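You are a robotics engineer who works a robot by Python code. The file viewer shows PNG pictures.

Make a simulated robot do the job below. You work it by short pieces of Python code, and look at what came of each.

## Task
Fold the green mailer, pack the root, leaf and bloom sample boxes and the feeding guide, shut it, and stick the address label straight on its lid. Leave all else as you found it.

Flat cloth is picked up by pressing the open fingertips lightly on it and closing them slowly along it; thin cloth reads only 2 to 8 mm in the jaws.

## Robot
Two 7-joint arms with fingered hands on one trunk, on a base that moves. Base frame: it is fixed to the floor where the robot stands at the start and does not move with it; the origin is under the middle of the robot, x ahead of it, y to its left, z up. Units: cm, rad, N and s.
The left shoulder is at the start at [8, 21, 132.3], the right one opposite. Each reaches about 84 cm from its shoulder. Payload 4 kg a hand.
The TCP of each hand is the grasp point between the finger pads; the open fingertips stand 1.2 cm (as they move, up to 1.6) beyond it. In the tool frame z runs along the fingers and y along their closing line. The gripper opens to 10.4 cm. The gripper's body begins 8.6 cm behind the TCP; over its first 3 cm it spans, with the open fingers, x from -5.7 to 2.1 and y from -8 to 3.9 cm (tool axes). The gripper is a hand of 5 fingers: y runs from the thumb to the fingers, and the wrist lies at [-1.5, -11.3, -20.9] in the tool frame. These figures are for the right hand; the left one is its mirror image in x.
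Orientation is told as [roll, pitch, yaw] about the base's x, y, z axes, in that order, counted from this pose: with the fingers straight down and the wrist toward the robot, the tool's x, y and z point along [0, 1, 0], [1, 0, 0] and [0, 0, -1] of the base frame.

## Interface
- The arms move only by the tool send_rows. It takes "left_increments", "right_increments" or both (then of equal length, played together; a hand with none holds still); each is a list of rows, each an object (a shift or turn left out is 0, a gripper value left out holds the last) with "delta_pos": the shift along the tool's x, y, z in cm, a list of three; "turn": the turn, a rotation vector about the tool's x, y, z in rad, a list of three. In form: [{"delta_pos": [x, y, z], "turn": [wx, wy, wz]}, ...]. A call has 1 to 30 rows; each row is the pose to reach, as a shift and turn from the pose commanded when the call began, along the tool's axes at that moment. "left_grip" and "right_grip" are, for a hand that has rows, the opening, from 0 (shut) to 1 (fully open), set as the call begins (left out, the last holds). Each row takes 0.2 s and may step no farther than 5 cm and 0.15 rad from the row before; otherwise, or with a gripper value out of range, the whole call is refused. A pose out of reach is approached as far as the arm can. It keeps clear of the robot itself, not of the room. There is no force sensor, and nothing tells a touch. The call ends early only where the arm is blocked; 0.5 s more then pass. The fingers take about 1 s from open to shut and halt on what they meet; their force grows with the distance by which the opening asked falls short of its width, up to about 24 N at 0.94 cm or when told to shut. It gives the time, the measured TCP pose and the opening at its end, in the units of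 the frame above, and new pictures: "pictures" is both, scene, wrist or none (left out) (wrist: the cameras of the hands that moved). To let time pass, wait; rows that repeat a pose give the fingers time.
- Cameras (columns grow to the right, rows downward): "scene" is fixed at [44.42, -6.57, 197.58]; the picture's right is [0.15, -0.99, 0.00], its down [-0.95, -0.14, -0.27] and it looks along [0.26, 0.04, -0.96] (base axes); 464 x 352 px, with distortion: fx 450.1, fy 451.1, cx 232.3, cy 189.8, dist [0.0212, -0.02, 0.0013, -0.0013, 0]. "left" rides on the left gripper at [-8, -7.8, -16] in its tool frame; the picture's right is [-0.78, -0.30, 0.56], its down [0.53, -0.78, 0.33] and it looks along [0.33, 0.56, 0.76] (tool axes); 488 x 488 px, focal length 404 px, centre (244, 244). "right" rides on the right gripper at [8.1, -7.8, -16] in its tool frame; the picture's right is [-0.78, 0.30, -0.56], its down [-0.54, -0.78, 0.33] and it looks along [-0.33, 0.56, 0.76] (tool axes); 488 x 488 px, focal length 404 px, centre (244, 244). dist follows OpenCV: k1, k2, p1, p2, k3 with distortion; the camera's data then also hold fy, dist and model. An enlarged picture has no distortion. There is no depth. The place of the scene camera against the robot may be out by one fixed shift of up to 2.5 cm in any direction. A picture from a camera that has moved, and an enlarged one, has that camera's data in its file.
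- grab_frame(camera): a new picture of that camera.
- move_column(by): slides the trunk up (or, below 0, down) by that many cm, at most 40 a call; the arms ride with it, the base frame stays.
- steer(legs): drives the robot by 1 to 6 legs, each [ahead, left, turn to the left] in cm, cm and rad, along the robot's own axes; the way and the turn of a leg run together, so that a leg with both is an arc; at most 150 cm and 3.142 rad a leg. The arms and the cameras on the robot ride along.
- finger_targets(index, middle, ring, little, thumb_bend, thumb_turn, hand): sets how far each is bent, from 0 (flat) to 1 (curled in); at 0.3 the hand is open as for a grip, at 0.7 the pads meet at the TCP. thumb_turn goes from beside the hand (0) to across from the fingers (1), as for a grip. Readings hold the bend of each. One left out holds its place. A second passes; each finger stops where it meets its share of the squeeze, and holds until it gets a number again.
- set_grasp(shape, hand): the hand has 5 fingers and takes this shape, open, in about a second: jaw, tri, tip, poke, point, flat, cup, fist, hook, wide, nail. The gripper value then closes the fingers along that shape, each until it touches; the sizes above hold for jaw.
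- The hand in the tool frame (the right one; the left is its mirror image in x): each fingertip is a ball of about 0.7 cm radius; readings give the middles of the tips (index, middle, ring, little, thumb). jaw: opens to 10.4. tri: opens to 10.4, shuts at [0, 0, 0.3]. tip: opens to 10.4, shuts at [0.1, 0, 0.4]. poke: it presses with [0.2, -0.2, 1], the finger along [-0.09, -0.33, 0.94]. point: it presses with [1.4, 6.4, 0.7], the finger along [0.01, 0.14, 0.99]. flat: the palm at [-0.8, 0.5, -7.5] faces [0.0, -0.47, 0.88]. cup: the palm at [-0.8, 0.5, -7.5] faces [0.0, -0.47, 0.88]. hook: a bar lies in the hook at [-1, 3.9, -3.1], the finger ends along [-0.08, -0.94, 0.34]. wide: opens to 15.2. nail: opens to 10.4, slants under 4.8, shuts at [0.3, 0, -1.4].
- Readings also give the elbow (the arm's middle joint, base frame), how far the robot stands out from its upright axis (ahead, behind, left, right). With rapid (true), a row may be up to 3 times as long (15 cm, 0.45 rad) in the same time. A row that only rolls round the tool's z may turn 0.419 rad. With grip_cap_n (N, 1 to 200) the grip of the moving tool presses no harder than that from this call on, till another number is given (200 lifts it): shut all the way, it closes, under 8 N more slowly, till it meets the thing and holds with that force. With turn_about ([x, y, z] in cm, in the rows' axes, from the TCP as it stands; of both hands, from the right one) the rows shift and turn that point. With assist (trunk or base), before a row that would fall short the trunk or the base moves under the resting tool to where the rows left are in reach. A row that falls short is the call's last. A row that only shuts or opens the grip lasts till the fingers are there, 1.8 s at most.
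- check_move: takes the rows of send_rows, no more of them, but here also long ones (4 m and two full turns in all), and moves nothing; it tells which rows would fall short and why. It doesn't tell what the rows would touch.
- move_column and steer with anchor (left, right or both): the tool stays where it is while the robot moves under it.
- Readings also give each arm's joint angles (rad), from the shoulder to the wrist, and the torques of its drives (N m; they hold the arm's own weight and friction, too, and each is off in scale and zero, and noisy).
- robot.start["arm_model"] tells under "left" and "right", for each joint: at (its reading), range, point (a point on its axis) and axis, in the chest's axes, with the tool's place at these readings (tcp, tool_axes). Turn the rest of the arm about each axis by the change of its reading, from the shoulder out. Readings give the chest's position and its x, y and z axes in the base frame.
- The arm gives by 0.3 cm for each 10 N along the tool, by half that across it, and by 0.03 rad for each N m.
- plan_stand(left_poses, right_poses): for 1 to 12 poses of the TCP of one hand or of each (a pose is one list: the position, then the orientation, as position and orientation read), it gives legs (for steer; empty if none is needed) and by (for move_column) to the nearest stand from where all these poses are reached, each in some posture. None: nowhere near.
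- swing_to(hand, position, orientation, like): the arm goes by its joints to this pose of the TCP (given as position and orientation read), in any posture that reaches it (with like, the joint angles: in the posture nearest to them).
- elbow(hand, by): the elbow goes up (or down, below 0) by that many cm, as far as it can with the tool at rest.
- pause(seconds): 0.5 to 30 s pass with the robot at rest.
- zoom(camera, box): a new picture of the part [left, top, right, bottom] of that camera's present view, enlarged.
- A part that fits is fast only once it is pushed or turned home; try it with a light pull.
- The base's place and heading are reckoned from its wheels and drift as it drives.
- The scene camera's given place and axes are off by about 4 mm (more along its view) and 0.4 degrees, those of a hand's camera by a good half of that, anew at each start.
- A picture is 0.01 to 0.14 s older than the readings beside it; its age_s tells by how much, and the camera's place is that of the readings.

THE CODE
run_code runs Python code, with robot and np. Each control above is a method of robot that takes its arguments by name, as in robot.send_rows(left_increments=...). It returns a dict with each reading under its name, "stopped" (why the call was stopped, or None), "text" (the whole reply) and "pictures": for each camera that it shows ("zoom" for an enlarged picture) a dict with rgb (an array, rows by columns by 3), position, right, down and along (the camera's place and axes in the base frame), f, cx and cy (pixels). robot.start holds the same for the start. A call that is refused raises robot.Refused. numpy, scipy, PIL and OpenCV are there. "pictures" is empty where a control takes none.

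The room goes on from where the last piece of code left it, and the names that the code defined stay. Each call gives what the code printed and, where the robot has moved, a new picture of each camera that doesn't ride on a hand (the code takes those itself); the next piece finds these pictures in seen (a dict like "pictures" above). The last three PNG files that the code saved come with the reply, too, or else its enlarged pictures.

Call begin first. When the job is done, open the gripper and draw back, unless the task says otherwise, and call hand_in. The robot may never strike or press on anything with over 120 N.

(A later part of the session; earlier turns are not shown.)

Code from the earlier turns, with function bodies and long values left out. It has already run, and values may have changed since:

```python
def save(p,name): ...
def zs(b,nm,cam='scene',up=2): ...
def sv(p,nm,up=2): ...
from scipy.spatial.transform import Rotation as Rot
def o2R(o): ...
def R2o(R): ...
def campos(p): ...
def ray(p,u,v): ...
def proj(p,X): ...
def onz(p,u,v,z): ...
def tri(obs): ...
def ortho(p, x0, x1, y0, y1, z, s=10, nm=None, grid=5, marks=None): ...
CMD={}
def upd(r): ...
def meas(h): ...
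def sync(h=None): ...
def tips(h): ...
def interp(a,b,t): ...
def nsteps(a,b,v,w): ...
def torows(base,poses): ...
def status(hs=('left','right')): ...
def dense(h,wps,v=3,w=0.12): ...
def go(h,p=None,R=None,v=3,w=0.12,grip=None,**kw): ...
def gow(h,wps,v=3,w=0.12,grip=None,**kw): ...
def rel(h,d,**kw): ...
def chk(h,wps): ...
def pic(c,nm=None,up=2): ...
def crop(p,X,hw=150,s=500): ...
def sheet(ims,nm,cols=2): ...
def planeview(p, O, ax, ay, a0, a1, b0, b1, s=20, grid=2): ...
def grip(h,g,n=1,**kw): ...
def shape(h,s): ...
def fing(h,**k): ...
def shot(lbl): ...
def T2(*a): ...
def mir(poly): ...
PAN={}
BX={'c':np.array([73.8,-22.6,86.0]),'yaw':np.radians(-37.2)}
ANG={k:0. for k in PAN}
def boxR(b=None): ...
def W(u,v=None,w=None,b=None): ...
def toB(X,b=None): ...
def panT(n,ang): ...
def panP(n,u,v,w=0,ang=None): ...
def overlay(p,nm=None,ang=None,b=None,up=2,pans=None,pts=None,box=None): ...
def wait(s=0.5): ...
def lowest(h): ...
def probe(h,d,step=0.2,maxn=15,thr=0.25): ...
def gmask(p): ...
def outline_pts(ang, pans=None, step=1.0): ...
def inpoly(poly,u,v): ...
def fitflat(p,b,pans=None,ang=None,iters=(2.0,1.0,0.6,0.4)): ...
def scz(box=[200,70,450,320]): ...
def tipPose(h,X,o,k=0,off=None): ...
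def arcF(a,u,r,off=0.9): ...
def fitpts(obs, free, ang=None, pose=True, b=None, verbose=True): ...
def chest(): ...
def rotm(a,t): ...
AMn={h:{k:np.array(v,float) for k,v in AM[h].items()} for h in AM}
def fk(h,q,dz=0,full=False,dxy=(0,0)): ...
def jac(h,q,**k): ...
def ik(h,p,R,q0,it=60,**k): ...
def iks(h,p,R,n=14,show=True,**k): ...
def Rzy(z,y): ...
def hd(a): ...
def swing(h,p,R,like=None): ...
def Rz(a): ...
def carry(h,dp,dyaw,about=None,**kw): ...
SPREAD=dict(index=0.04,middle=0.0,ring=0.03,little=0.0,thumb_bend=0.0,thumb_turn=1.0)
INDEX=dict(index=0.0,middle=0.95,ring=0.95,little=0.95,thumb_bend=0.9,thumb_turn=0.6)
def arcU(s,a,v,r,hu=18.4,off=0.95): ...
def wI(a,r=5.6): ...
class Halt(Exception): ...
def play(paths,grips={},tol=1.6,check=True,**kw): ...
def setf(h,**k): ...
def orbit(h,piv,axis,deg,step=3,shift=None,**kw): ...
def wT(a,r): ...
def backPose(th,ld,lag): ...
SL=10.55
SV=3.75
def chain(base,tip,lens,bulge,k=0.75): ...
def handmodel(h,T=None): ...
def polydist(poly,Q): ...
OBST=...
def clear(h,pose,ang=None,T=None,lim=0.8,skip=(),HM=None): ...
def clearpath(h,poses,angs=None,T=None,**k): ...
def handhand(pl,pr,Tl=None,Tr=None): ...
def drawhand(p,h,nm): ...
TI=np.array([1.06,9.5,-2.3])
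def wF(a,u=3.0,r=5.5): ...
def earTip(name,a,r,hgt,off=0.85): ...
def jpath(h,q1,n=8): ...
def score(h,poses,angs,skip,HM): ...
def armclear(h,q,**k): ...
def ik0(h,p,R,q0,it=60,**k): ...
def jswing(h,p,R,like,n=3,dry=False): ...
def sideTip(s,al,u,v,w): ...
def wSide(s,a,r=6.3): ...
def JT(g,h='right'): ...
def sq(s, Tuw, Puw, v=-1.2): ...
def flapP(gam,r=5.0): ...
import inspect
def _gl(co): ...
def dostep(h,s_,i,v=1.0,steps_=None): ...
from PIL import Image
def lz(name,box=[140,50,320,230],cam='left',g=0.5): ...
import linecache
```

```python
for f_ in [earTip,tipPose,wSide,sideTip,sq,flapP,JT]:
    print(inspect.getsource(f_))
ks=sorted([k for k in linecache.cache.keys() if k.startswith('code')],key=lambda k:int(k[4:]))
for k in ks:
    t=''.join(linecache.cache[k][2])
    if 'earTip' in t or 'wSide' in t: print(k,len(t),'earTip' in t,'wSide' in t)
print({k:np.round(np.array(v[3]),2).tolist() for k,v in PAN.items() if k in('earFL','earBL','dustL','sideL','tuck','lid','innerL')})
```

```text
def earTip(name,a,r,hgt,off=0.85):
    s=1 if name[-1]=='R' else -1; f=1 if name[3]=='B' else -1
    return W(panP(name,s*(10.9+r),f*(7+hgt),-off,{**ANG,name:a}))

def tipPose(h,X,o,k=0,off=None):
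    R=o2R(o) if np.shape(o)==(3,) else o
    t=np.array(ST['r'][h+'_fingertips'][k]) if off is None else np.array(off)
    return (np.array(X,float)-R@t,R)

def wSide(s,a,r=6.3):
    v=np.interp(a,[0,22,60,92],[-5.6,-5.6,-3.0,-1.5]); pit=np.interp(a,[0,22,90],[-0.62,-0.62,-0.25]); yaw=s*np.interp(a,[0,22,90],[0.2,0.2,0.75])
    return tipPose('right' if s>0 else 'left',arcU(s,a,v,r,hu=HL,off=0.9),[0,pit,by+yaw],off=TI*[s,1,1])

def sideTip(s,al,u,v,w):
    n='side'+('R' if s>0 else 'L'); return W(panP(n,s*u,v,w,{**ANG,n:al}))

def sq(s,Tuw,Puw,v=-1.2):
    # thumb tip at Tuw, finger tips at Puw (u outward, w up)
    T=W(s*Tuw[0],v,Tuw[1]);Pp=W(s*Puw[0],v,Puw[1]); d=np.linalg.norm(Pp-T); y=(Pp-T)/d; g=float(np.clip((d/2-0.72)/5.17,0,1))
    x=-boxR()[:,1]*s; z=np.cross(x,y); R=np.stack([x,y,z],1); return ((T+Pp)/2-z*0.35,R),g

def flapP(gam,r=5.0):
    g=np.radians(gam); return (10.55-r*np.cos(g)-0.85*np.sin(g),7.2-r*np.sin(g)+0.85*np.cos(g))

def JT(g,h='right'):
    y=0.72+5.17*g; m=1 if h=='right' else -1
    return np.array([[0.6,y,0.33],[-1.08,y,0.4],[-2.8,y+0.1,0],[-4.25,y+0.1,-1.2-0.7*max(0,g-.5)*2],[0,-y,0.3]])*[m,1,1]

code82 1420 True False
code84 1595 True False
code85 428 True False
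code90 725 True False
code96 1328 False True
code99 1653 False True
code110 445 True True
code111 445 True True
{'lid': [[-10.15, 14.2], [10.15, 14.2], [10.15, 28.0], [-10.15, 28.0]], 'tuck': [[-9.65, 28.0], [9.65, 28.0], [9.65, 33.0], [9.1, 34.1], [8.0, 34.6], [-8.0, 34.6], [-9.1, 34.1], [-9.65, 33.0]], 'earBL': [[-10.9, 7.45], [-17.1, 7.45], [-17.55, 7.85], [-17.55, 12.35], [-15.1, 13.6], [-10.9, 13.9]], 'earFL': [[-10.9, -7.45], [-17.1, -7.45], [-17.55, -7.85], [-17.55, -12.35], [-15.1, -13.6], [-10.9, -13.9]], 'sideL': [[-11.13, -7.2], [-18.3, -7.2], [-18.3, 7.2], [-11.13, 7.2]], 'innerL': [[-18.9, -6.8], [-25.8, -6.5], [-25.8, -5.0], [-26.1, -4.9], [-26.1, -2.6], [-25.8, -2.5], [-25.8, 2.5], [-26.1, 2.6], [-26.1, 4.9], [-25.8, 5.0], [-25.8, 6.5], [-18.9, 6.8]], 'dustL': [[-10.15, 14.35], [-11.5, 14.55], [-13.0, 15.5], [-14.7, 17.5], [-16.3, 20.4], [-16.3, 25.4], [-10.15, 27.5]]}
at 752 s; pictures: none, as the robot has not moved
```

```python
go('left',np.r_[CMD['left'][0][:2]+[-0.6,0],89.0],v=0.8)
grip('right',0.0,grip_cap_n=20); status()
carry('right',[-0.6,0,0],np.radians(2.0)); status()
grip('right',0.45)
by=BX['yaw']; Vb=boxR()[:,1]; Ub=boxR()[:,0]
Pa=pic('left',''); overlay(Pa,'a'); Pc=scz([170,110,420,310]); overlay(Pc,'b')
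```

```text
left p [ 62.55 -12.56  88.92] o [-0.    0.   -1.46] err [ 0.21 -0.13 -0.08] ang 0.002 gap 10.17 q [ 0.69  0.5  -1.35  1.25  1.08 -1.04 -1.13]
right p [ 61.97 -28.75  89.67] o [-0.    0.12  1.56] err [-0.08 -0.1   0.07] ang 0.004 gap 0.3 q [ 0.52  0.29 -0.69  1.3   0.7  -1.46 -1.47]
left p [ 62.54 -12.57  88.92] o [-0.    0.   -1.46] err [ 0.2  -0.14 -0.08] ang 0.002 gap 10.17 q [ 0.69  0.5  -1.35  1.25  1.08 -1.04 -1.13]
right p [ 61.33 -28.86  89.54] o [-0.    0.12  1.6 ] err [-0.12 -0.21 -0.06] ang 0.005 gap 0.3 q [ 0.53  0.28 -0.69  1.31  0.7  -1.48 -1.5 ]
at 760 s; pictures: scene, a.png, b.png
```

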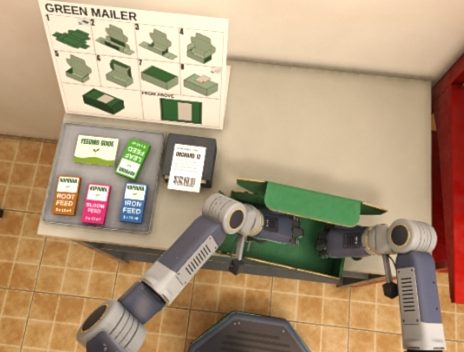

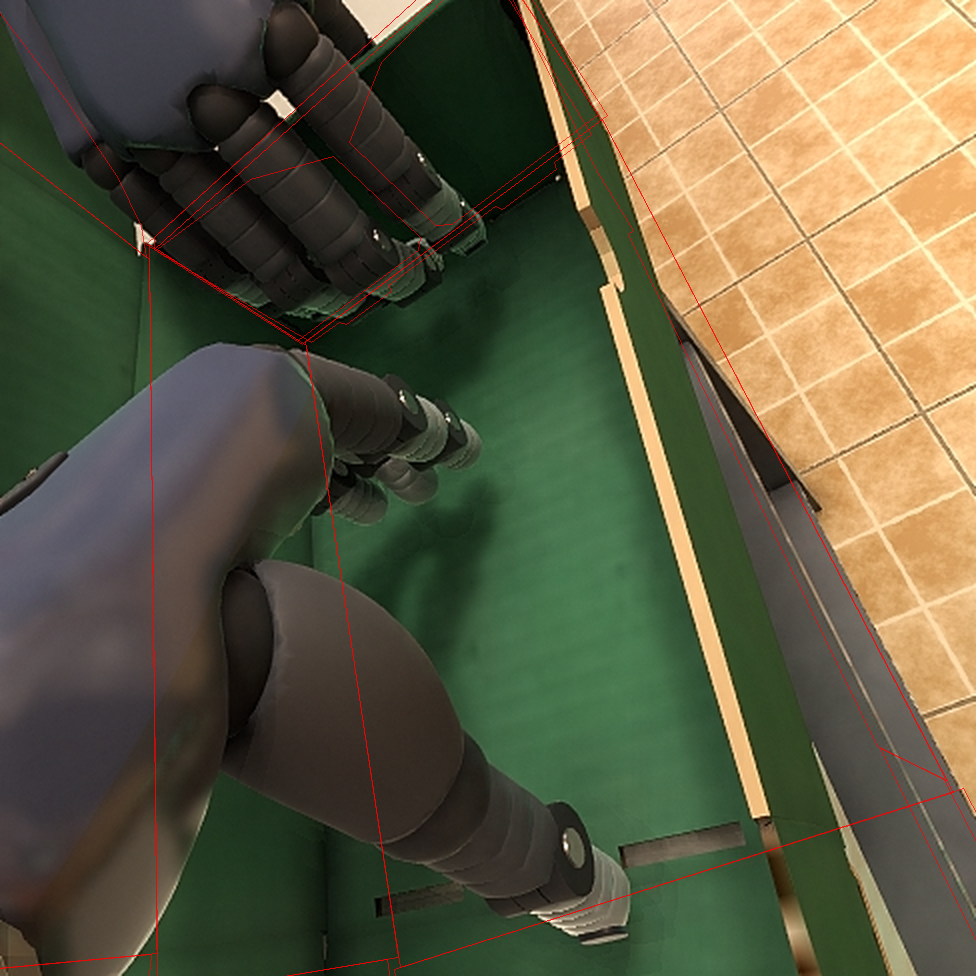

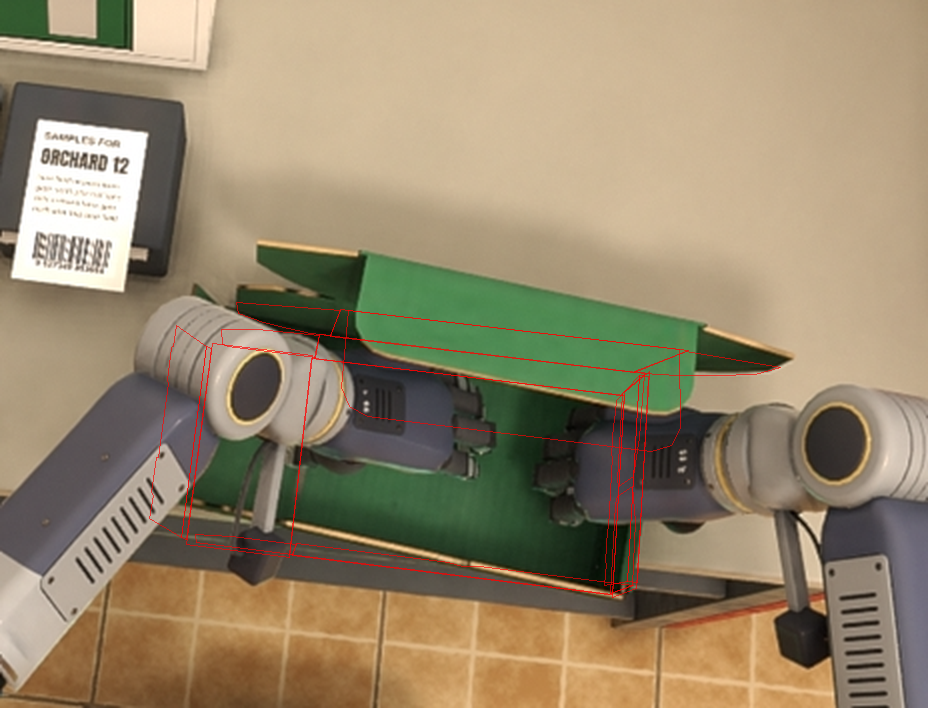

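```python
a3,b3=fitpts([(Pa,681,845,'base',-SL,-SV),(Pa,376,908,'base',-SL,5.2),(Pa,557,178,'base',10.45,-5.1),(Pc,258,243,'dustL',-16.3,25.4),(Pc,793,357,'dustR',16.3,25.4),(Pc,238,287,'earBL',-17.55,12.35),(Pc,622,596,'front',10.9,-14.1),(Pa,758,817,'front',-10.9,-14.1),(Pa,608,287,'front',-1.05,-14.1),(Pa,145,250,'lid',10.15,14.3)],['back','lid','front'])
```

```text
{'back': np.float64(89.5), 'lid': np.float64(3.0), 'front': np.float64(84.6)} [ 63.72 -18.17  86.15] yaw -4.3 res [  1   3   0   3  -1  -1   4   0   3   1   5   1   3  -5   3   6  -6 -10  -4  -5]
at 760 s; pictures: none, as the robot has not moved
```

```python
BX.update(b3); ANG.update(back=89.5,lid=3,front=86); by=BX['yaw']; Vb=boxR()[:,1]; Ub=boxR()[:,0]
pl=CMD['left'][0]; Rl=CMD['left'][1]
pth=[(pl+[-1.5,0,1],Rl),(pl+[-2.5,0,8.5],Rl),(pl+[-12,4,10],o2R([0,0,-1.0]))]
clearpath('left',dense('left',pth,0.7),lim=2.0); print(chk('left',pth))
print([handhand(x,CMD['right']) for x in dense('left',pth,3)])
```

```text
left clear: palm-tuck 0.3@13, thumb2-earFL 1.9@4, thumb3-earFL 1.9@4, thumb3-front 1.9@7, wrist-tuck 1.9@8, thumb2-front 2.0@5
every row is in reach
left fingertips at the last pose, as now bent (base frame): [[53.2, -13.7, 98.7], [54.6, -12.8, 98.6], [56.1, -12.0, 99.0], [57.3, -11.0, 101.0], [47.3, -3.5, 98.8]]
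[(2.4, 'middle2', 'middle1'), (2.7, 'middle2', 'middle1'), (3.5, 'middle2', 'middle1'), (4.3, 'middle2', 'palm'), (5.7, 'middle2', 'palm'), (7.3, 'middle2', 'palm'), (9.2, 'middle2', 'palm'), (11.3, 'middle2', 'palm')]
at 760 s; pictures: scene
```

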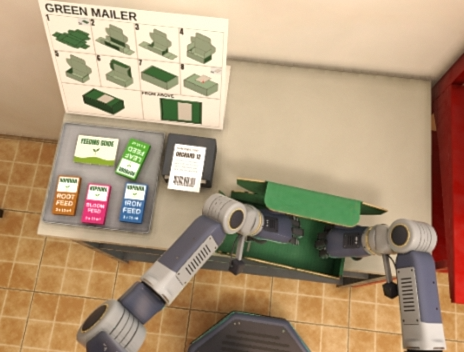

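```python
Rt=Rot.from_rotvec([0,-0.2,0]).as_matrix()@Rl
pth=[(pl+[-1.2,0,1],Rl),(pl+[-1.8,0,7.5],Rt),(pl+[-12,4,10],o2R([0,0,-1.0]))]
clearpath('left',dense('left',pth,0.7),lim=2.0); print(chk('left',pth))
gow('left',pth,v=1.5)
grip('right',0.0); status()
carry('right',[0,0,0],np.radians(5.5)); status()
grip('right',0.45)
by=BX['yaw']; Vb=boxR()[:,1]; Ub=boxR()[:,0]
Pa=pic('left',''); overlay(Pa,'a'); Pc=scz([170,110,420,310]); overlay(Pc,'b')
```

```text
left clear: palm-tuck 1.6@12
every row is in reach
left fingertips at the last pose, as now bent (base frame): [[53.2, -13.7, 98.7], [54.6, -12.8, 98.6], [56.1, -12.0, 99.0], [57.3, -11.0, 101.0], [47.3, -3.5, 98.8]]
left p [50.52 -8.36 99.02] o [ 0.  0. -1.] err [0.18 0.07 0.02] ang 0.001 gap 10.17 q [ 1.62  0.67 -2.3   2.08  0.61 -0.96 -0.22]
right p [ 61.34 -28.83  89.52] o [-0.    0.12  1.6 ] err [-0.11 -0.18 -0.08] ang 0.003 gap 0.47 q [ 0.53  0.28 -0.7   1.31  0.7  -1.48 -1.5 ]
left p [50.53 -8.35 99.02] o [ 0.  0. -1.] err [0.19 0.08 0.02] ang 0.001 gap 10.17 q [ 1.62  0.67 -2.3   2.08  0.61 -0.96 -0.22]
right p [ 61.32 -28.81  89.58] o [0.   0.13 1.69] err [-0.13 -0.16 -0.02] ang 0.004 gap 0.24 q [ 0.51  0.32 -0.71  1.28  0.73 -1.51 -1.57]
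at 768 s; pictures: scene, a.png, b.png
```

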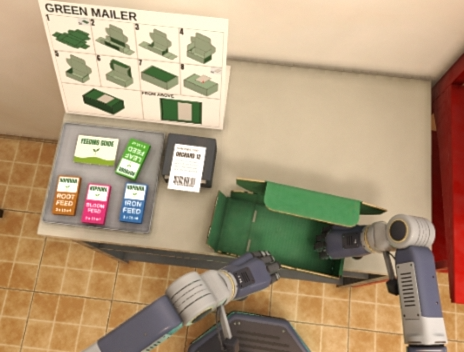

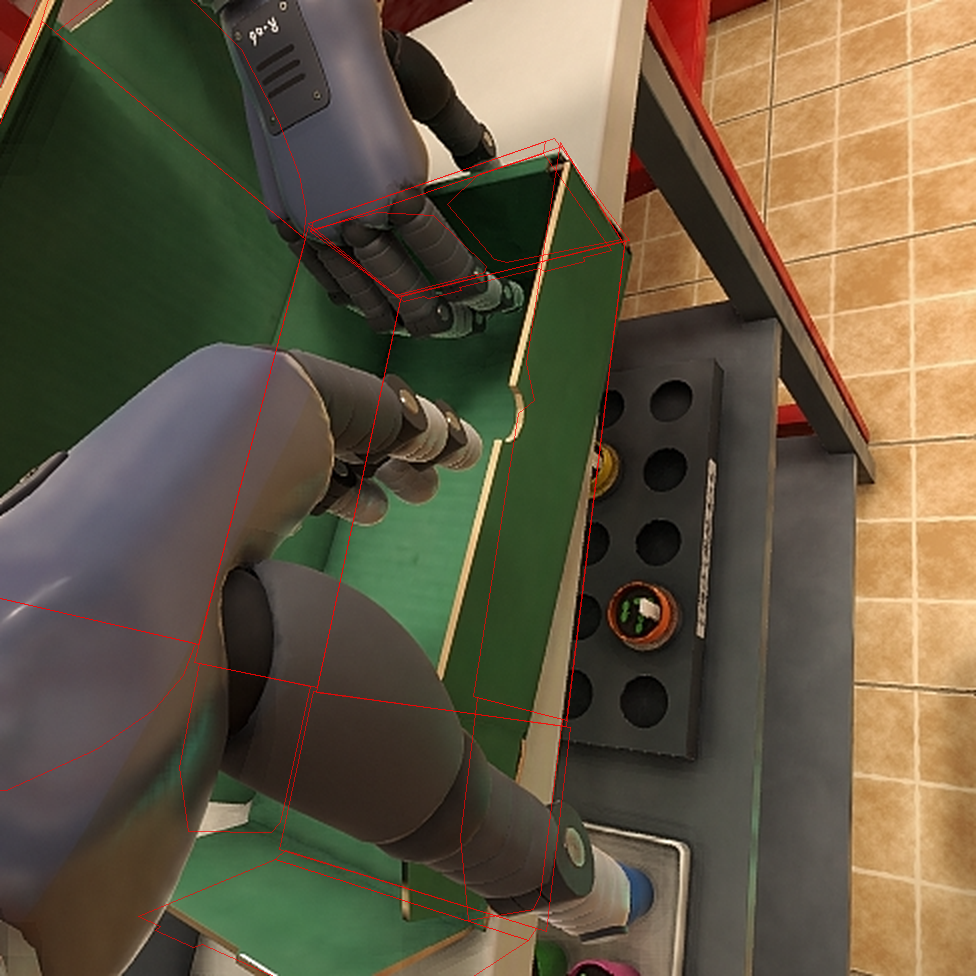

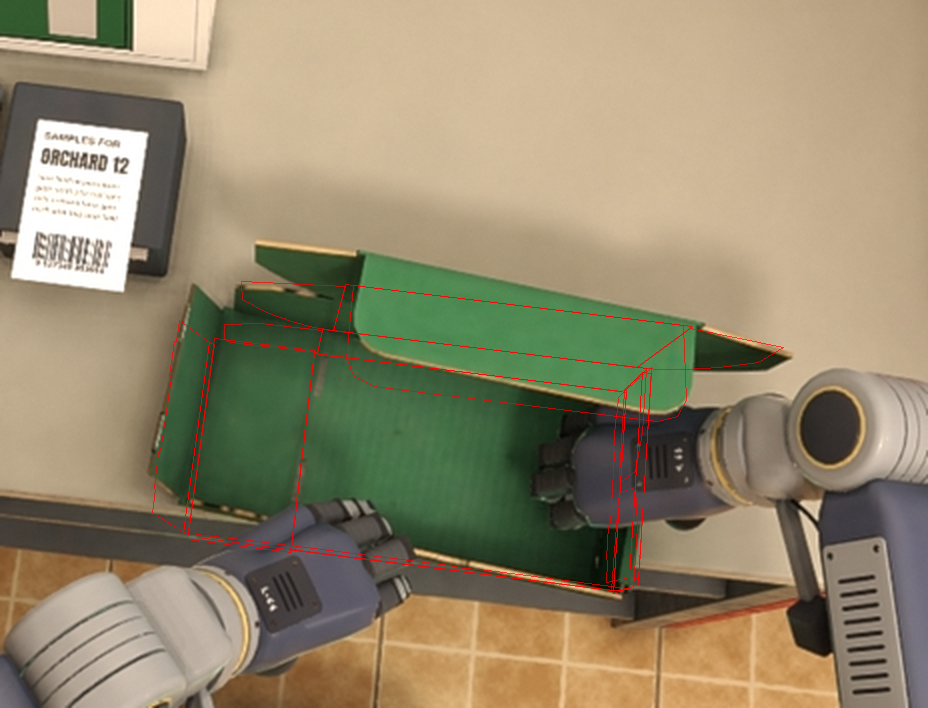

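```python
BX.update(c=np.array([63.72,-18.05,86.15]),yaw=np.radians(-4.3)); by=BX['yaw']; Vb=boxR()[:,1]; Ub=boxR()[:,0]
TL=TI*[-1,1,1]
go('left',[46,-2,102],o2R([0,0.1,-0.8]),v=3)
print(setf('left',**INDEX))
oFL=o2R([-0.15,0.42,0.02-0.45]); oBL=o2R([-0.12,0.53,0.02-0.72])
tp=tipPose('left',W(-9,-10,13),oFL,off=TL); print(tp[0]); status()
print(chk('left',[tp]))
jswing('left',tp[0],oFL,[0.6,0.4,-0.7,1.9,0.5,-1.8,-0.4],dry=True)
```

```text
[[-1.25  9.62 -2.43]
 [ 1.02 -1.17 -4.93]
 [ 2.39 -1.39 -5.43]
 [ 3.39 -1.44 -5.89]
 [-3.37  2.57 -2.4 ]]
[ 45.93  -3.66 100.8 ]
left p [ 46.2   -2.08 101.91] o [-0.   0.1 -0.8] err [ 0.2  -0.08 -0.09] ang 0.003 gap 5.87 q [ 1.64  1.03 -2.41  2.31  0.49 -0.91  0.24]
right p [ 61.32 -28.63  89.73] o [0.   0.13 1.7 ] err [-0.13  0.02  0.13] ang 0.005 gap 4.6 q [ 0.51  0.32 -0.71  1.28  0.73 -1.51 -1.57]
every row is in reach
left fingertips at the last pose, as now bent (base frame): [[54.7, -8.5, 99.3], [47.5, -2.5, 105.5], [48.1, -1.1, 105.9], [48.7, -0.2, 106.2], [48.1, -7.9, 102.3]]
target q [ 0.5  -0.29 -0.57  2.17  0.04 -1.75 -0.3 ] err 0.00 margin 0.26 elbow [ 18.43   1.04 112.16]
  left clear: index3-tuck 0.4@7, index2-tuck 1.1@7, index1-tuck 3.0@7
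  arm [{}, {}, {}, {}, {}] minz 100.8
  hands (14.6, 'index3', 'palm')
at 777 s; pictures: scene
```

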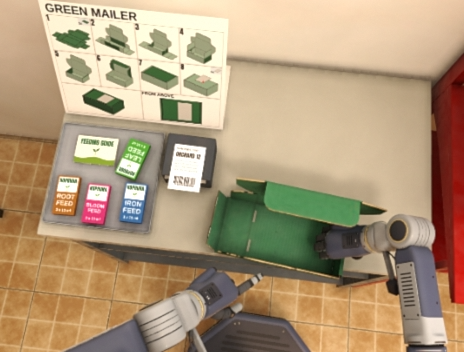

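```python
print(AMn['left']['range'])
nud=[tipPose('left',W(-8.5,-4,10.5),oFL,off=TL),tipPose('left',W(-8.5,-4.5,4.0),oFL,off=TL),tipPose('left',W(-8.5,-6.2,4.0),oFL,off=TL)]
clearpath('left',dense('left',[tp]+nud,0.7),lim=1.5); print(chk('left',[tp]+nud))
for o_ in ([-0.15,0.6,-0.45],[-0.15,0.8,-0.45],[-0.1,0.9,-0.4]):
    nud=[tipPose('left',W(-8.5,-4,10.5),o_,off=TL),tipPose('left',W(-8.5,-4.5,4.0),o_,off=TL),tipPose('left',W(-8.5,-6.2,4.0),o_,off=TL)]
    clearpath('left',dense('left',nud,0.7),lim=1.5); print(chk('left',nud)[:200])
print(o2R([-0.15,0.42,-0.45])@np.array([0,0.85,0.5]))
```

```text
[[-1.87  1.87]
 [-1.15  2.16]
 [-2.57  2.57]
 [ 0.03  2.57]
 [-2.86  2.86]
 [-2.01  2.01]
 [-3.    3.  ]]
  left clear: index2-front -0.7@27, index1-front -0.5@27, index3-front -0.0@27, index1-earFL 0.7@27, index2-earFL 0.7@27, middle1-earFL 1.5@24, index3-earFL 1.5@27
every row is in reach
left fingertips at the last pose, as now bent (base frame): [[58.5, -9.3, 90.3], [51.3, -3.2, 96.5], [51.8, -1.9, 96.9], [52.4, -1.0, 97.2], [51.8, -8.7, 93.3]]
  left clear: index2-front -0.1@23, index1-front 0.0@23, index3-front 0.2@23, index1-earFL 1.1@23, index2-earFL 1.1@23
every row is in reach
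left fingertips at the last pose, as now bent (base frame): [[58.5, -9.3, 90.2], [52.6, -3.7, 98.0], [53.2, -2.4, 98.4], [53.9, -1.5, 98.7], [52.4, -8.8, 94.4]]
  left clear: index2-front 0.5@24, index3-front 0.5@24, index1-front 0.6@24
every row is in reach
left fingertips at the last pose, as now bent (base frame): [[58.5, -9.3, 90.2], [54.1, -4.4, 99.4], [54.8, -3.1, 99.7], [55.5, -2.3, 99.9], [53.3, -9.3, 95.4]]
  left clear: index3-front 0.5@24, index2-front 0.6@24, index1-front 0.9@24
every row is in reach
left fingertips at the last pose, as now bent (base frame): [[58.5, -9.3, 90.2], [54.8, -5.1, 100.0], [55.5, -3.9, 100.4], [56.2, -3.0, 100.6], [53.7, -9.7, 95.7]]
[ 0.48 -0.32 -0.8 ]
at 777 s; pictures: scene
```

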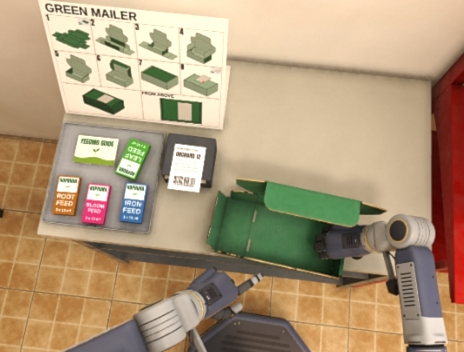

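```python
o_=o2R([-0.1,0.9,-0.4])
nud=[tipPose('left',W(-8.5,-9,11.5),o_,off=TL),tipPose('left',W(-8.5,-4.5,10.5),o_,off=TL),tipPose('left',W(-8.5,-4.8,3.5),o_,off=TL)]
clearpath('left',dense('left',nud,0.7),lim=1.5)
gow('left',nud,v=2)
go('left',*tipPose('left',W(-8.5,-8.4,3.5),o_,off=TL),v=0.4); print(toB(tips('left')[0]))
rel('left',[1.2,0,0],v=1); rel('left',[0,0,7.5],v=2); rel('left',[-6,2,0],v=2)
BX.update(c=np.array([62.75,-18.05,86.15]),yaw=np.radians(1)); by=BX['yaw']; Vb=boxR()[:,1]; Ub=boxR()[:,0]
Pa=pic('left',''); overlay(Pa,'a'); Pc=scz([170,110,420,310]); overlay(Pc,'b'); status()
```

```text
left clear: ok
[-8.47 -7.77  3.56]
left p [ 44.45  -3.16 102.94] o [-0.1  0.9 -0.4] err [ 0.11 -0.01 -0.16] ang 0.005 gap 5.85 q [ 0.85  0.93 -1.8   1.91  1.12 -1.72  0.83]
right p [ 61.29 -28.63  89.75] o [0.   0.13 1.7 ] err [-0.16  0.02  0.15] ang 0.005 gap 4.6 q [ 0.51  0.32 -0.71  1.28  0.72 -1.51 -1.57]
at 786 s; pictures: scene, a.png, b.png
```

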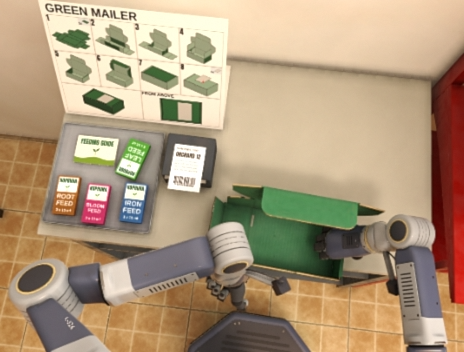

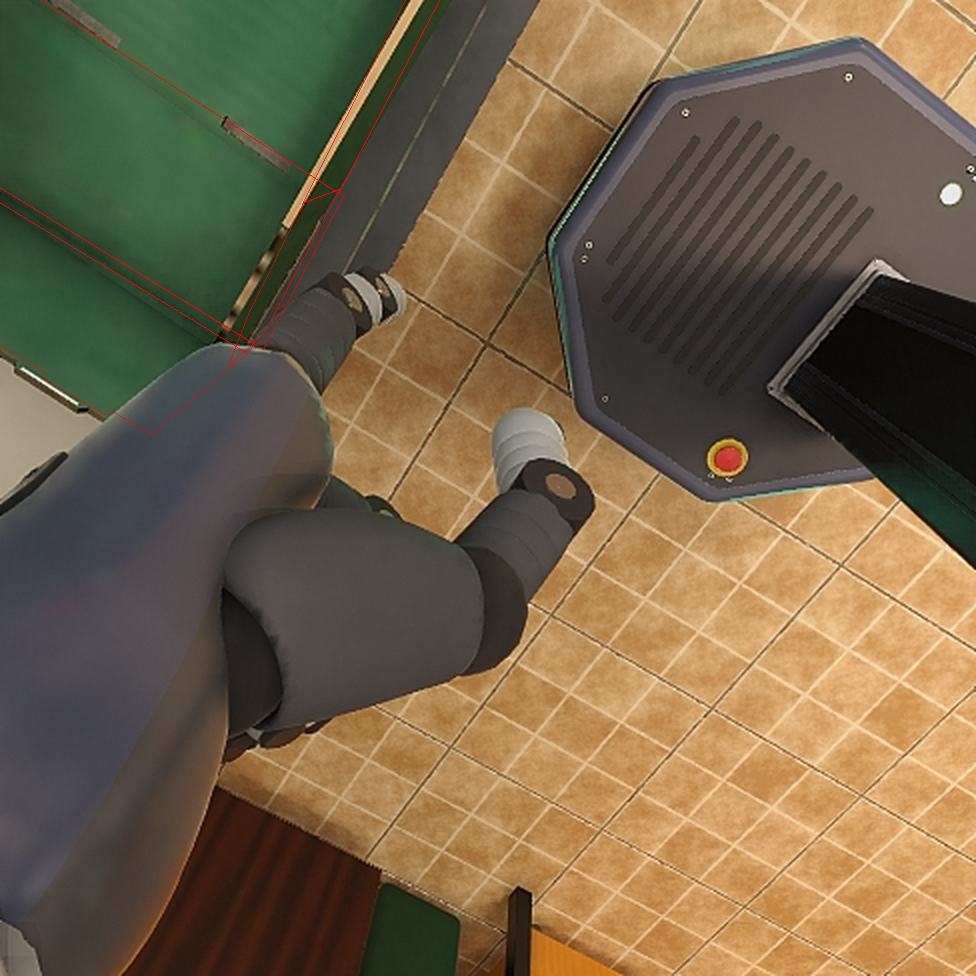

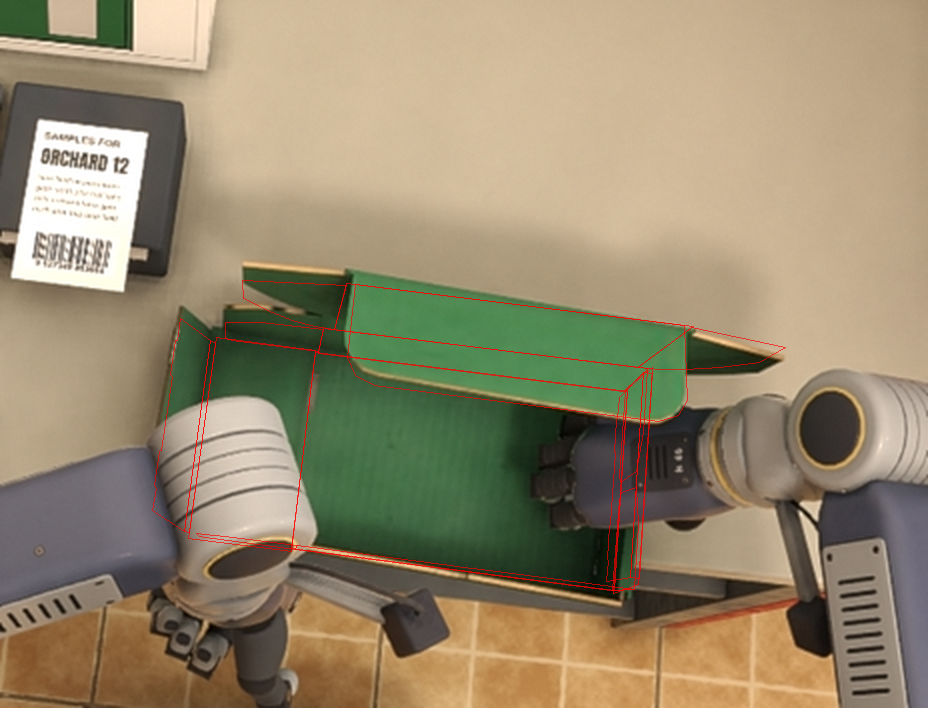

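```python
a3,b3=fitpts([(Pa,223,121,'base',-SL,-2.3),(Pa,119,44,'base',-SL,2.3),(Pc,244,264,'dustL',-16.3,25.4),(Pc,783,360,'dustR',16.3,25.4),(Pc,227,306,'earBL',-17.55,12.35),(Pc,620,603,'front',10.9,-14.1),(Pa,287,228,'front',-10.9,-14.1),(Pc,181,307,'innerL',-25.8,6.5),(Pc,314,385,'base',-SL,SV),(Pc,467,577,'front',0,-13.3)],['back','lid','front','innerL'])
BX.update(b3); ANG.update(a3); by=BX['yaw']; Vb=boxR()[:,1]; Ub=boxR()[:,0]
print('side L front corner',W(-18.3,-7.2,0),W(-17.4,-7.2,0))
oHR=o2R([0,0,by+1.5])
pr=CMD['right'][0]
hp=[(pr+[0,0,6.0],CMD['right'][1]),(W(3.6,-1.0,9.2),oHR),(W(3.6,-0.8,1.9),oHR)]
clearpath('right',dense('right',hp[:2],0.7),lim=1.5,skip=('table','base'))
keep=CMD['right']; CMD['right']=hp[1]; clearpath('right',dense('right',hp[2:],0.7),T=JT(0.8),lim=1.5,skip=('table','base')); CMD['right']=keep
print(chk('right',hp))
oFL=o2R([-0.15,0.42,by-0.45]); oBL=o2R([-0.12,0.53,by-0.72])
AEF=list(range(-14,119,6)); AEB=list(range(-8,125,6))
wEF=[tipPose('left',earTip('earFL',a,4.7,4.9),oFL,off=TL) for a in AEF]
wEB=[tipPose('left',earTip('earBL',a,5.1,4.8,np.interp(a,[0,50],[1.15,0.85])),oBL,off=TL) for a in AEB]
clearpath('left',wEF,[{'earFL':max(0,a)} for a in AEF],lim=1.5); clearpath('left',wEB,[{'earFL':88,'earBL':max(0,a)} for a in AEB],lim=1.5)
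print([handhand(x,hp[-1],Tr=JT(0.8)) for x in (wEF[-1],wEB[-1])])
print(chk('left',[(wEF[0][0]+[-2,0,3],oFL)]+wEF[::2]+[(wEF[-1][0]+[0,0,6],oFL),(wEB[0][0]+[0,0,6],oBL)]+wEB[::2]))
```

```text
{'back': np.float64(83.8), 'lid': np.float64(10.6), 'front': np.float64(83.6), 'innerL': np.float64(19.6)} [ 62.55 -17.61  86.15] yaw -1.8 res [  1  -3  -2  -3  -1   2  -1  -2   0   0   1   0   2  -3   0   0   1   8 -16  -4]
side L front corner [55.93  0.91 86.15] [55.9   0.01 86.15]
  right clear: wrist-tuck -2.1@19, palm-tuck -0.5@15, thumb3-spineR 1.2@13, thumb3-sideR 1.3@13, thumb3-innerR 1.3@14, index3-innerR 1.5@0
  right clear: wrist-tuck -2.0@0, palm-tuck 0.4@0, thumb3-innerR 0.5@4, thumb2-innerR 0.5@4, thumb1-innerR 0.5@9, thumb3-spineR 0.6@4, thumb2-spineR 0.6@4, thumb1-spineR 0.6@9, thumb2-earFR 1.0@6, thumb3-earFR 1.0@6, thumb1-earFR 1.1@10, thumb1-sideR 1.2@9, thumb2-sideR 1.3@4, thumb3-sideR 1.3@4
every row is in reach
right fingertips at the last pose, as now bent (base frame): [[61.2, -18.1, 87.7], [62.9, -18.3, 87.7], [64.5, -18.4, 88.1], [66.0, -18.5, 89.3], [61.2, -24.4, 87.8]]
  left clear: index3-earFL -0.2@3, index2-earFL -0.0@3, thumb3-front 1.4@19
  left clear: index3-earBL -0.2@13, little1-dispenser -0.1@0, index2-earBL 0.0@4, ring1-dispenser 0.1@0, palm-dispenser 0.8@0, middle1-innerL 0.8@1, middle2-innerL 0.8@1, palm-dustL 0.9@0, index1-dustL 1.3@0, little2-dispenser 1.3@0, thumb3-earFL 1.3@21
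[(6.2, 'index3', 'middle1'), (4.9, 'index3', 'middle1')]
every row is in reach
left fingertips at the last pose, as now bent (base frame): [[65.9, -9.2, 91.5], [61.6, -1.8, 98.8], [62.5, -0.7, 99.2], [63.4, 0.0, 99.5], [60.1, -6.7, 95.2]]
at 786 s; pictures: scene
```

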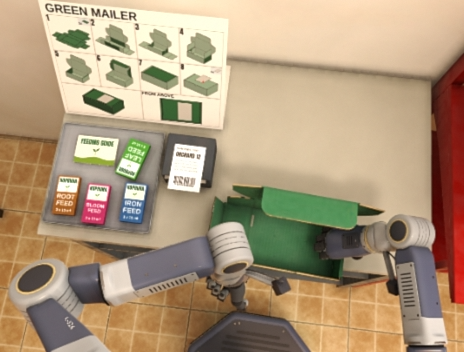

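```python
OBST['label']=([70.5,6.5,93],[75,15.5,98])
HMl=handmodel('left'); res=[]
As=[-8,10,30,60,90,122]
for ro in [-0.3,-0.15,0,0.15]:
  for pi in [0.35,0.45,0.55,0.7]:
    for ya in [-0.1,-0.3,-0.5,-0.72]:
        o=o2R([ro,pi,by+ya])
        sB=score('left',[tipPose('left',earTip('earBL',a,5.1,4.8,np.interp(a,[0,50],[1.15,0.85])),o,off=TL) for a in As],[{'earFL':88,'earBL':max(0,a)} for a in As],[('index3','earBL'),('index2','earBL')],HMl)
        res.append((ro,pi,ya,sB))
print(sorted(res,key=lambda r:-r[3])[:10])
for ya in (0.8,1.0,1.2):
  for uu in (2.0,3.0):
    o=o2R([0,0,by+ya]); print(ya,uu,clear('right',(W(uu,-0.5,1.2),o),T=JT(0.9),lim=2,skip=('table','base')))
```

```text
[(0, 0.45, -0.1, 0.5), (-0.3, 0.55, -0.1, 0.4), (0.15, 0.45, -0.3, 0.4), (0, 0.45, -0.3, 0.3), (0.15, 0.35, -0.1, 0.3), (-0.3, 0.7, -0.1, 0.2), (-0.15, 0.45, -0.1, 0.2), (0.15, 0.45, -0.5, 0.2), (-0.15, 0.55, -0.3, 0.1), (-0.15, 0.7, -0.5, 0.1)]
0.8 2.0 {('thumb2', 'front'): 1.9, ('thumb3', 'front'): 1.9, ('middle2', 'back'): 1.8, ('middle3', 'back'): 1.8, ('ring1', 'back'): 1.2, ('ring2', 'back'): 0.8, ('ring3', 'back'): 0.8, ('little1', 'back'): 1.0, ('little2', 'back'): 0.4, ('little3', 'back'): 0.3, ('little1', 'lid'): 1.4, ('little2', 'lid'): 1.4}
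0.8 3.0 {('thumb2', 'front'): 1.9, ('thumb3', 'front'): 1.9, ('middle2', 'back'): 1.8, ('middle3', 'back'): 1.8, ('ring1', 'back'): 1.2, ('ring2', 'back'): 0.8, ('ring3', 'back'): 0.8, ('little1', 'back'): 1.0, ('little2', 'back'): 0.4, ('little3', 'back'): 0.3, ('little1', 'lid'): 1.4, ('little2', 'lid'): 1.4}
1.0 2.0 {('ring1', 'back'): 1.7, ('ring2', 'back'): 1.4, ('ring3', 'back'): 1.4, ('little1', 'back'): 1.2, ('little2', 'back'): 0.7, ('little3', 'back'): 0.6, ('little1', 'lid'): 1.5, ('little2', 'lid'): 1.5, ('wrist', 'tuck'): 1.7}
1.0 3.0 {('ring1', 'back'): 1.7, ('ring2', 'back'): 1.4, ('ring3', 'back'): 1.4, ('little1', 'back'): 1.2, ('little2', 'back'): 0.7, ('little3', 'back'): 0.6, ('little1', 'lid'): 1.5, ('little2', 'lid'): 1.5, ('thumb1', 'innerR'): 1.9, ('thumb2', 'innerR'): 1.7, ('thumb3', 'innerR'): 1.7}
1.2 2.0 {('little1', 'back'): 1.5, ('little2', 'back'): 1.2, ('little3', 'back'): 1.2, ('little1', 'lid'): 1.8, ('little2', 'lid'): 1.9, ('palm', 'lid'): 1.9, ('wrist', 'tuck'): 0.5}
1.2 3.0 {('little1', 'back'): 1.5, ('little2', 'back'): 1.2, ('little3', 'back'): 1.2, ('little1', 'lid'): 1.8, ('little2', 'lid'): 1.9, ('palm', 'lid'): 1.9, ('wrist', 'tuck'): 1.1, ('thumb1', 'earFR'): 1.9, ('thumb2', 'earFR'): 1.7, ('thumb3', 'earFR'): 1.7, ('thumb2', 'sideR'): 2.0, ('thumb3', 'sideR'): 2.0, ('thumb1', 'spineR'): 1.7, ('thumb2', 'spineR'): 1.8, ('thumb1', 'innerR'): 1.4, ('thumb2', 'innerR'): 1.2, ('thumb3', 'innerR'): 1.2}
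at 786 s; pictures: none, as the robot has not moved
```

```python
go('right',CMD['right'][0]+[0.2,0,-0.3],o2R([0,0.12,1.6]),v=1)
rel('right',[0,-5.1,0],v=0.5); print(np.round([toB(t) for t in tips('right')],2))
rel('right',[0,1.9,0],v=0.8)
BX['c']=BX['c']+[0,-3.5,0]
Pc=scz([170,110,420,310]); overlay(Pc,'b'); Pa=pic('right',''); overlay(Pa,'a'); status()
```

```text
[[13.35 -1.34  2.52]
 [13.33  0.4   2.51]
 [13.08  1.97  2.92]
 [12.72  3.46  4.08]
 [19.49 -0.32  3.38]]
left p [ 44.52  -3.17 102.87] o [-0.1  0.9 -0.4] err [ 0.18 -0.02 -0.23] ang 0.001 gap 5.85 q [ 0.85  0.93 -1.8   1.91  1.12 -1.73  0.83]
right p [ 61.55 -32.02  89.08] o [0.01 0.12 1.6 ] err [-0.1  -0.17 -0.22] ang 0.005 gap 4.71 q [ 0.58  0.3  -0.66  1.28  0.71 -1.52 -1.59]
at 791 s; pictures: scene, b.png, a.png
```

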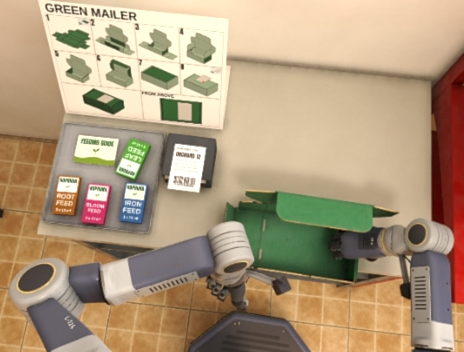

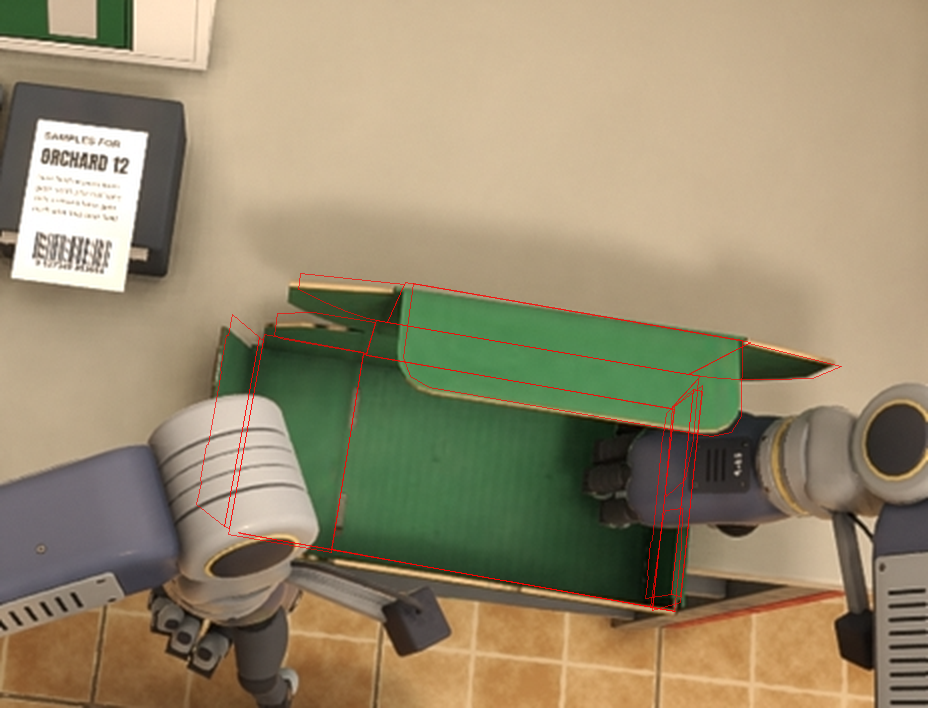

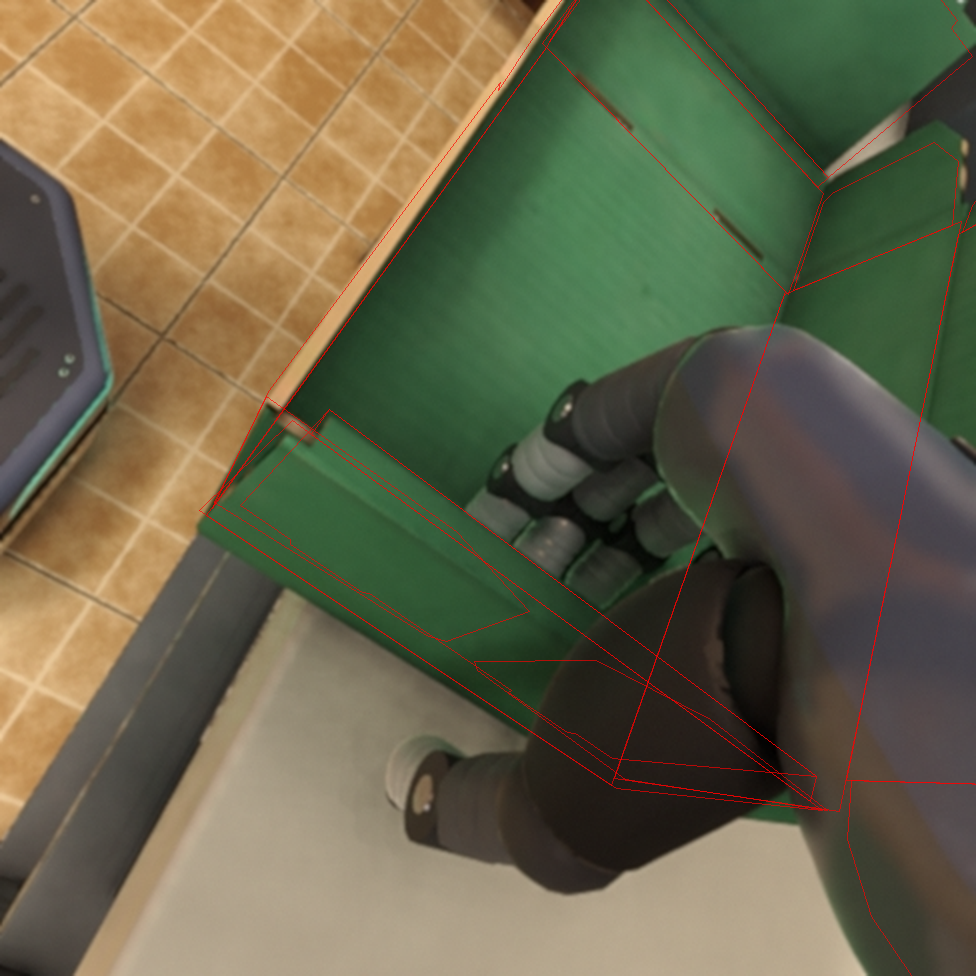

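```python
a3,b3=fitpts([(Pc,289,285,'dustL',-16.3,25.4),(Pc,836,366,'dustR',16.3,25.4),(Pc,266,326,'earBL',-17.55,12.35),(Pc,676,609,'front',10.9,-14.1),(Pc,224,327,'innerL',-25.8,6.5),(Pc,353,407,'base',-SL,SV),(Pc,341,511,'base',-SL,-SV),(Pc,521,590,'front',0,-13.3)],['back','lid','front','innerL'])
BX.update(b3); ANG.update(a3); by=BX['yaw']; Vb=boxR()[:,1]; Ub=boxR()[:,0]
print('side L front corner',W(-18.3,-7.2,0),W(-17.4,-7.2,0))
oHR=o2R([0,0,by+1.0])
pr=CMD['right'][0]
hp=[(pr+[0,0,6.3],CMD['right'][1]),(W(7,-3.0,9.2),oHR),(W(3.0,-2.5,9.0),oHR),(W(2.5,-1.3,5),oHR)]
clearpath('right',dense('right',hp,0.7),lim=1.8,skip=('table','base'))
keep=CMD['right']; CMD['right']=hp[-1]; clearpath('right',dense('right',[(W(2.5,-1.3,1.2),oHR)],0.7),T=JT(0.9),lim=1.5,skip=('table','base')); CMD['right']=keep
print(chk('right',hp))
```

```text
{'back': np.float64(85.9), 'lid': np.float64(8.6), 'front': np.float64(81.6), 'innerL': np.float64(19.5)} [ 62.43 -20.95  86.15] yaw 0.5 res [  2   4  -2  -4   3   1   2   2   0   0   6   0   5   2 -15  -4]
side L front corner [55.07 -2.71 86.15] [55.08 -3.61 86.15]
  right clear: thumb3-spineR 1.0@14, thumb3-sideR 1.1@13, thumb3-innerR 1.1@14, thumb3-earFR 1.2@13, wrist-tuck 1.2@26, palm-tuck 1.3@8, palm-lid 1.6@8, middle3-innerR 1.7@0, index3-innerR 1.8@0, middle3-spineR 1.8@6
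  right clear: little3-back 1.3@4, little2-back 1.3@5, wrist-tuck 1.4@0
every row is in reach
right fingertips at the last pose, as now bent (base frame): [[62.1, -20.6, 90.8], [63.5, -21.6, 90.8], [64.9, -22.3, 91.2], [66.3, -23.0, 92.4], [59.3, -26.2, 90.9]]
at 791 s; pictures: scene
```

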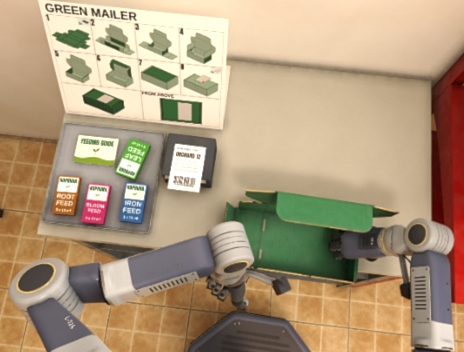

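```python
ANG['front']=85
gow('right',hp,v=1.5)
go('right',W(2.5,-1.3,1.8),oHR,v=1,grip=0.9)
probe('right',[0,0,-1],step=0.3,maxn=7,thr=0.6)
status()
Pa=pic('right',''); overlay(Pa,'a')
```

```text
-87.65 e -0.12 [-87.32 -87.38 -87.79 -89.45 -87.44] [ 0.38  5.61  0.14  4.81  0.79  0.64 -0.14]
-87.35 e -0.18 [-87.1  -87.17 -87.56 -89.22 -87.18] [ 0.64  4.12  0.27  4.52  0.7   0.4  -0.16]
-87.05 e -0.39 [-87.04 -87.19 -87.51 -89.18 -87.06] [ 0.13  2.87 -0.28  2.97  0.37  0.17 -0.15]
-86.75 e -0.65 [-87.04 -87.18 -87.53 -89.19 -86.97] [ 0.7   2.76  0.26  1.7  -0.35  0.24 -0.2 ]
-86.45 e -0.96 [-87.07 -87.21 -87.57 -89.24 -86.96] [ 0.1   2.17 -0.23  0.35 -0.86  0.13 -0.2 ]
left p [ 44.38  -3.15 102.86] o [-0.1  0.9 -0.4] err [ 0.04  0.   -0.24] ang 0.005 gap 5.85 q [ 0.85  0.93 -1.8   1.9   1.12 -1.72  0.82]
right p [ 60.98 -23.53  87.41] o [-0.01 -0.02  1.01] err [-0.17 -0.07  0.96] ang 0.023 gap 9.3 q [ 0.55  0.02 -0.67  1.41  0.6  -1.05 -1.1 ]
at 798 s; pictures: scene, a.png
```

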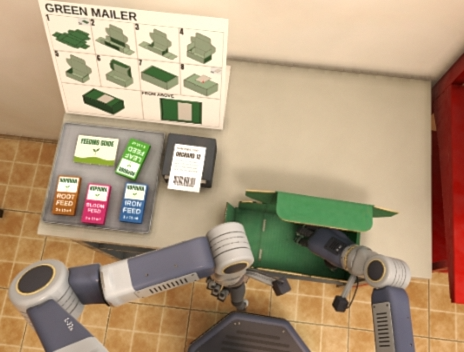

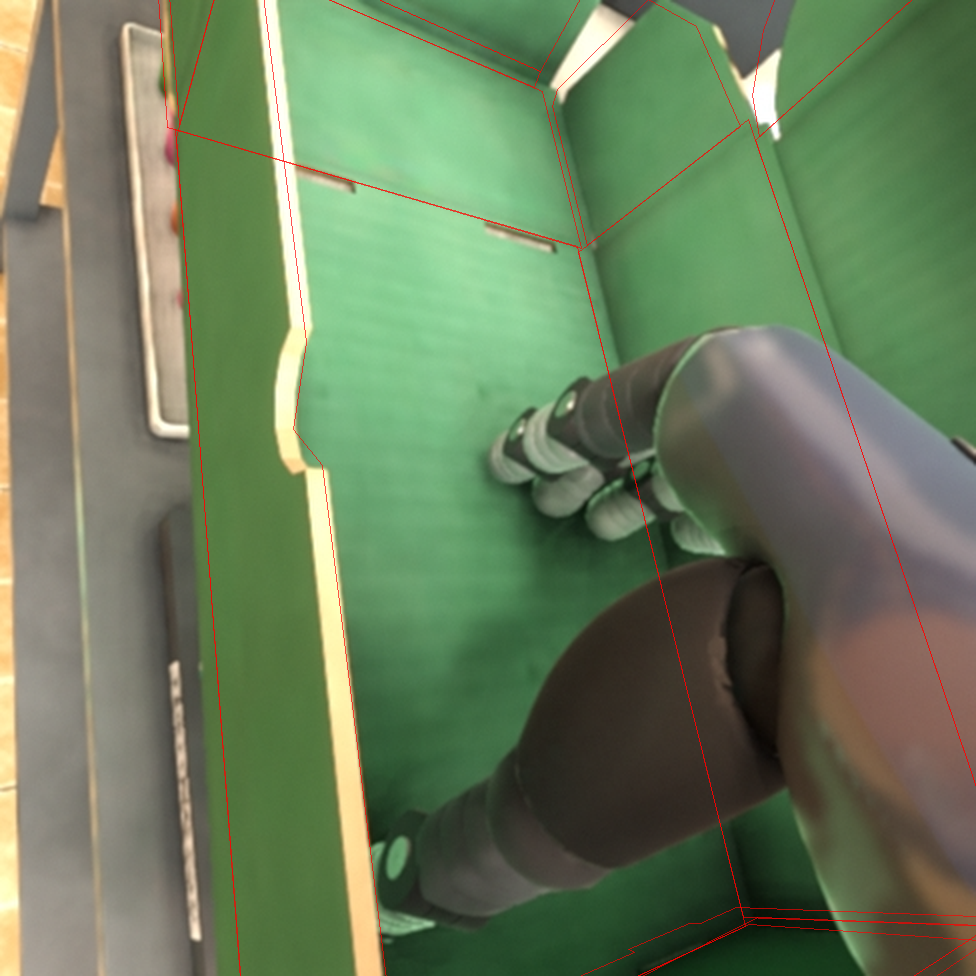

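```python
rel('right',[0,0,0.2],v=1)
ANG.update(back=85,front=85)
oFL=o2R([-0.15,0.42,by-0.45]); oBL=o2R([-0.12,0.53,by-0.72])
wEF=[tipPose('left',earTip('earFL',a,4.7,4.9),oFL,off=TL) for a in AEF]
pth=[(wEF[0][0]+[-3,1,7],oFL),(wEF[0][0]+[-1,0,2],oFL),wEF[0]]
clearpath('left',dense('left',pth,0.7),lim=1.5); clearpath('left',wEF,[{'earFL':max(0,a)} for a in AEF],lim=1.5); print([handhand(x,CMD['right']) for x in wEF[::7]])
gow('left',pth[:1],v=2.5); gow('left',pth[1:],v=1.2); status(['left'])
gow('left',wEF[1:11],v=0.9); overlay(pic('right',''),'a',ang={**ANG,'earFL':46})
gow('left',wEF[11:],v=0.9); print(toB(tips('left')[0]),toB(earTip('earFL',118,4.7,4.9))); overlay(pic('right',''),'b',ang={**ANG,'earFL':118})
gow('left',[wEF[-3],wEF[-6],wEF[-8]],v=1.2); rel('left',[0,0,5],v=1.5); ANG['earFL']=88; overlay(pic('right',''),'c'); status()
```

```text
left clear: index3-earFL 0.9@19, index2-earFL 1.1@19
  left clear: index3-earFL -0.2@3, index2-earFL -0.0@3, thumb3-front 1.3@20
[(15.0, 'index3', 'index1'), (13.5, 'index3', 'index1'), (10.5, 'index3', 'index1'), (7.2, 'index3', 'index1')]
left p [44.49 -0.91 92.51] o [-0.15  0.42 -0.44] err [ 0.01  0.1  -0.  ] ang 0.002 gap 5.85 q [ 1.42  0.92 -2.41  1.98  0.56 -1.    0.68]
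[-9.66 -2.07  5.55] [-9.44 -2.9   5.28]
left p [50.94 -3.34 98.03] o [-0.15  0.42 -0.44] err [ 0.15  0.01 -0.03] ang 0.004 gap 6.11 q [ 1.16  0.91 -2.03  1.97  0.77 -1.23  0.65]
right p [ 61.24 -23.45  87.34] o [-0.   -0.01  1.01] err [0.09 0.01 0.69] ang 0.014 gap 9.64 q [ 0.55  0.03 -0.67  1.42  0.59 -1.06 -1.09]
at 812 s; pictures: scene, a.png, b.png, c.png
```

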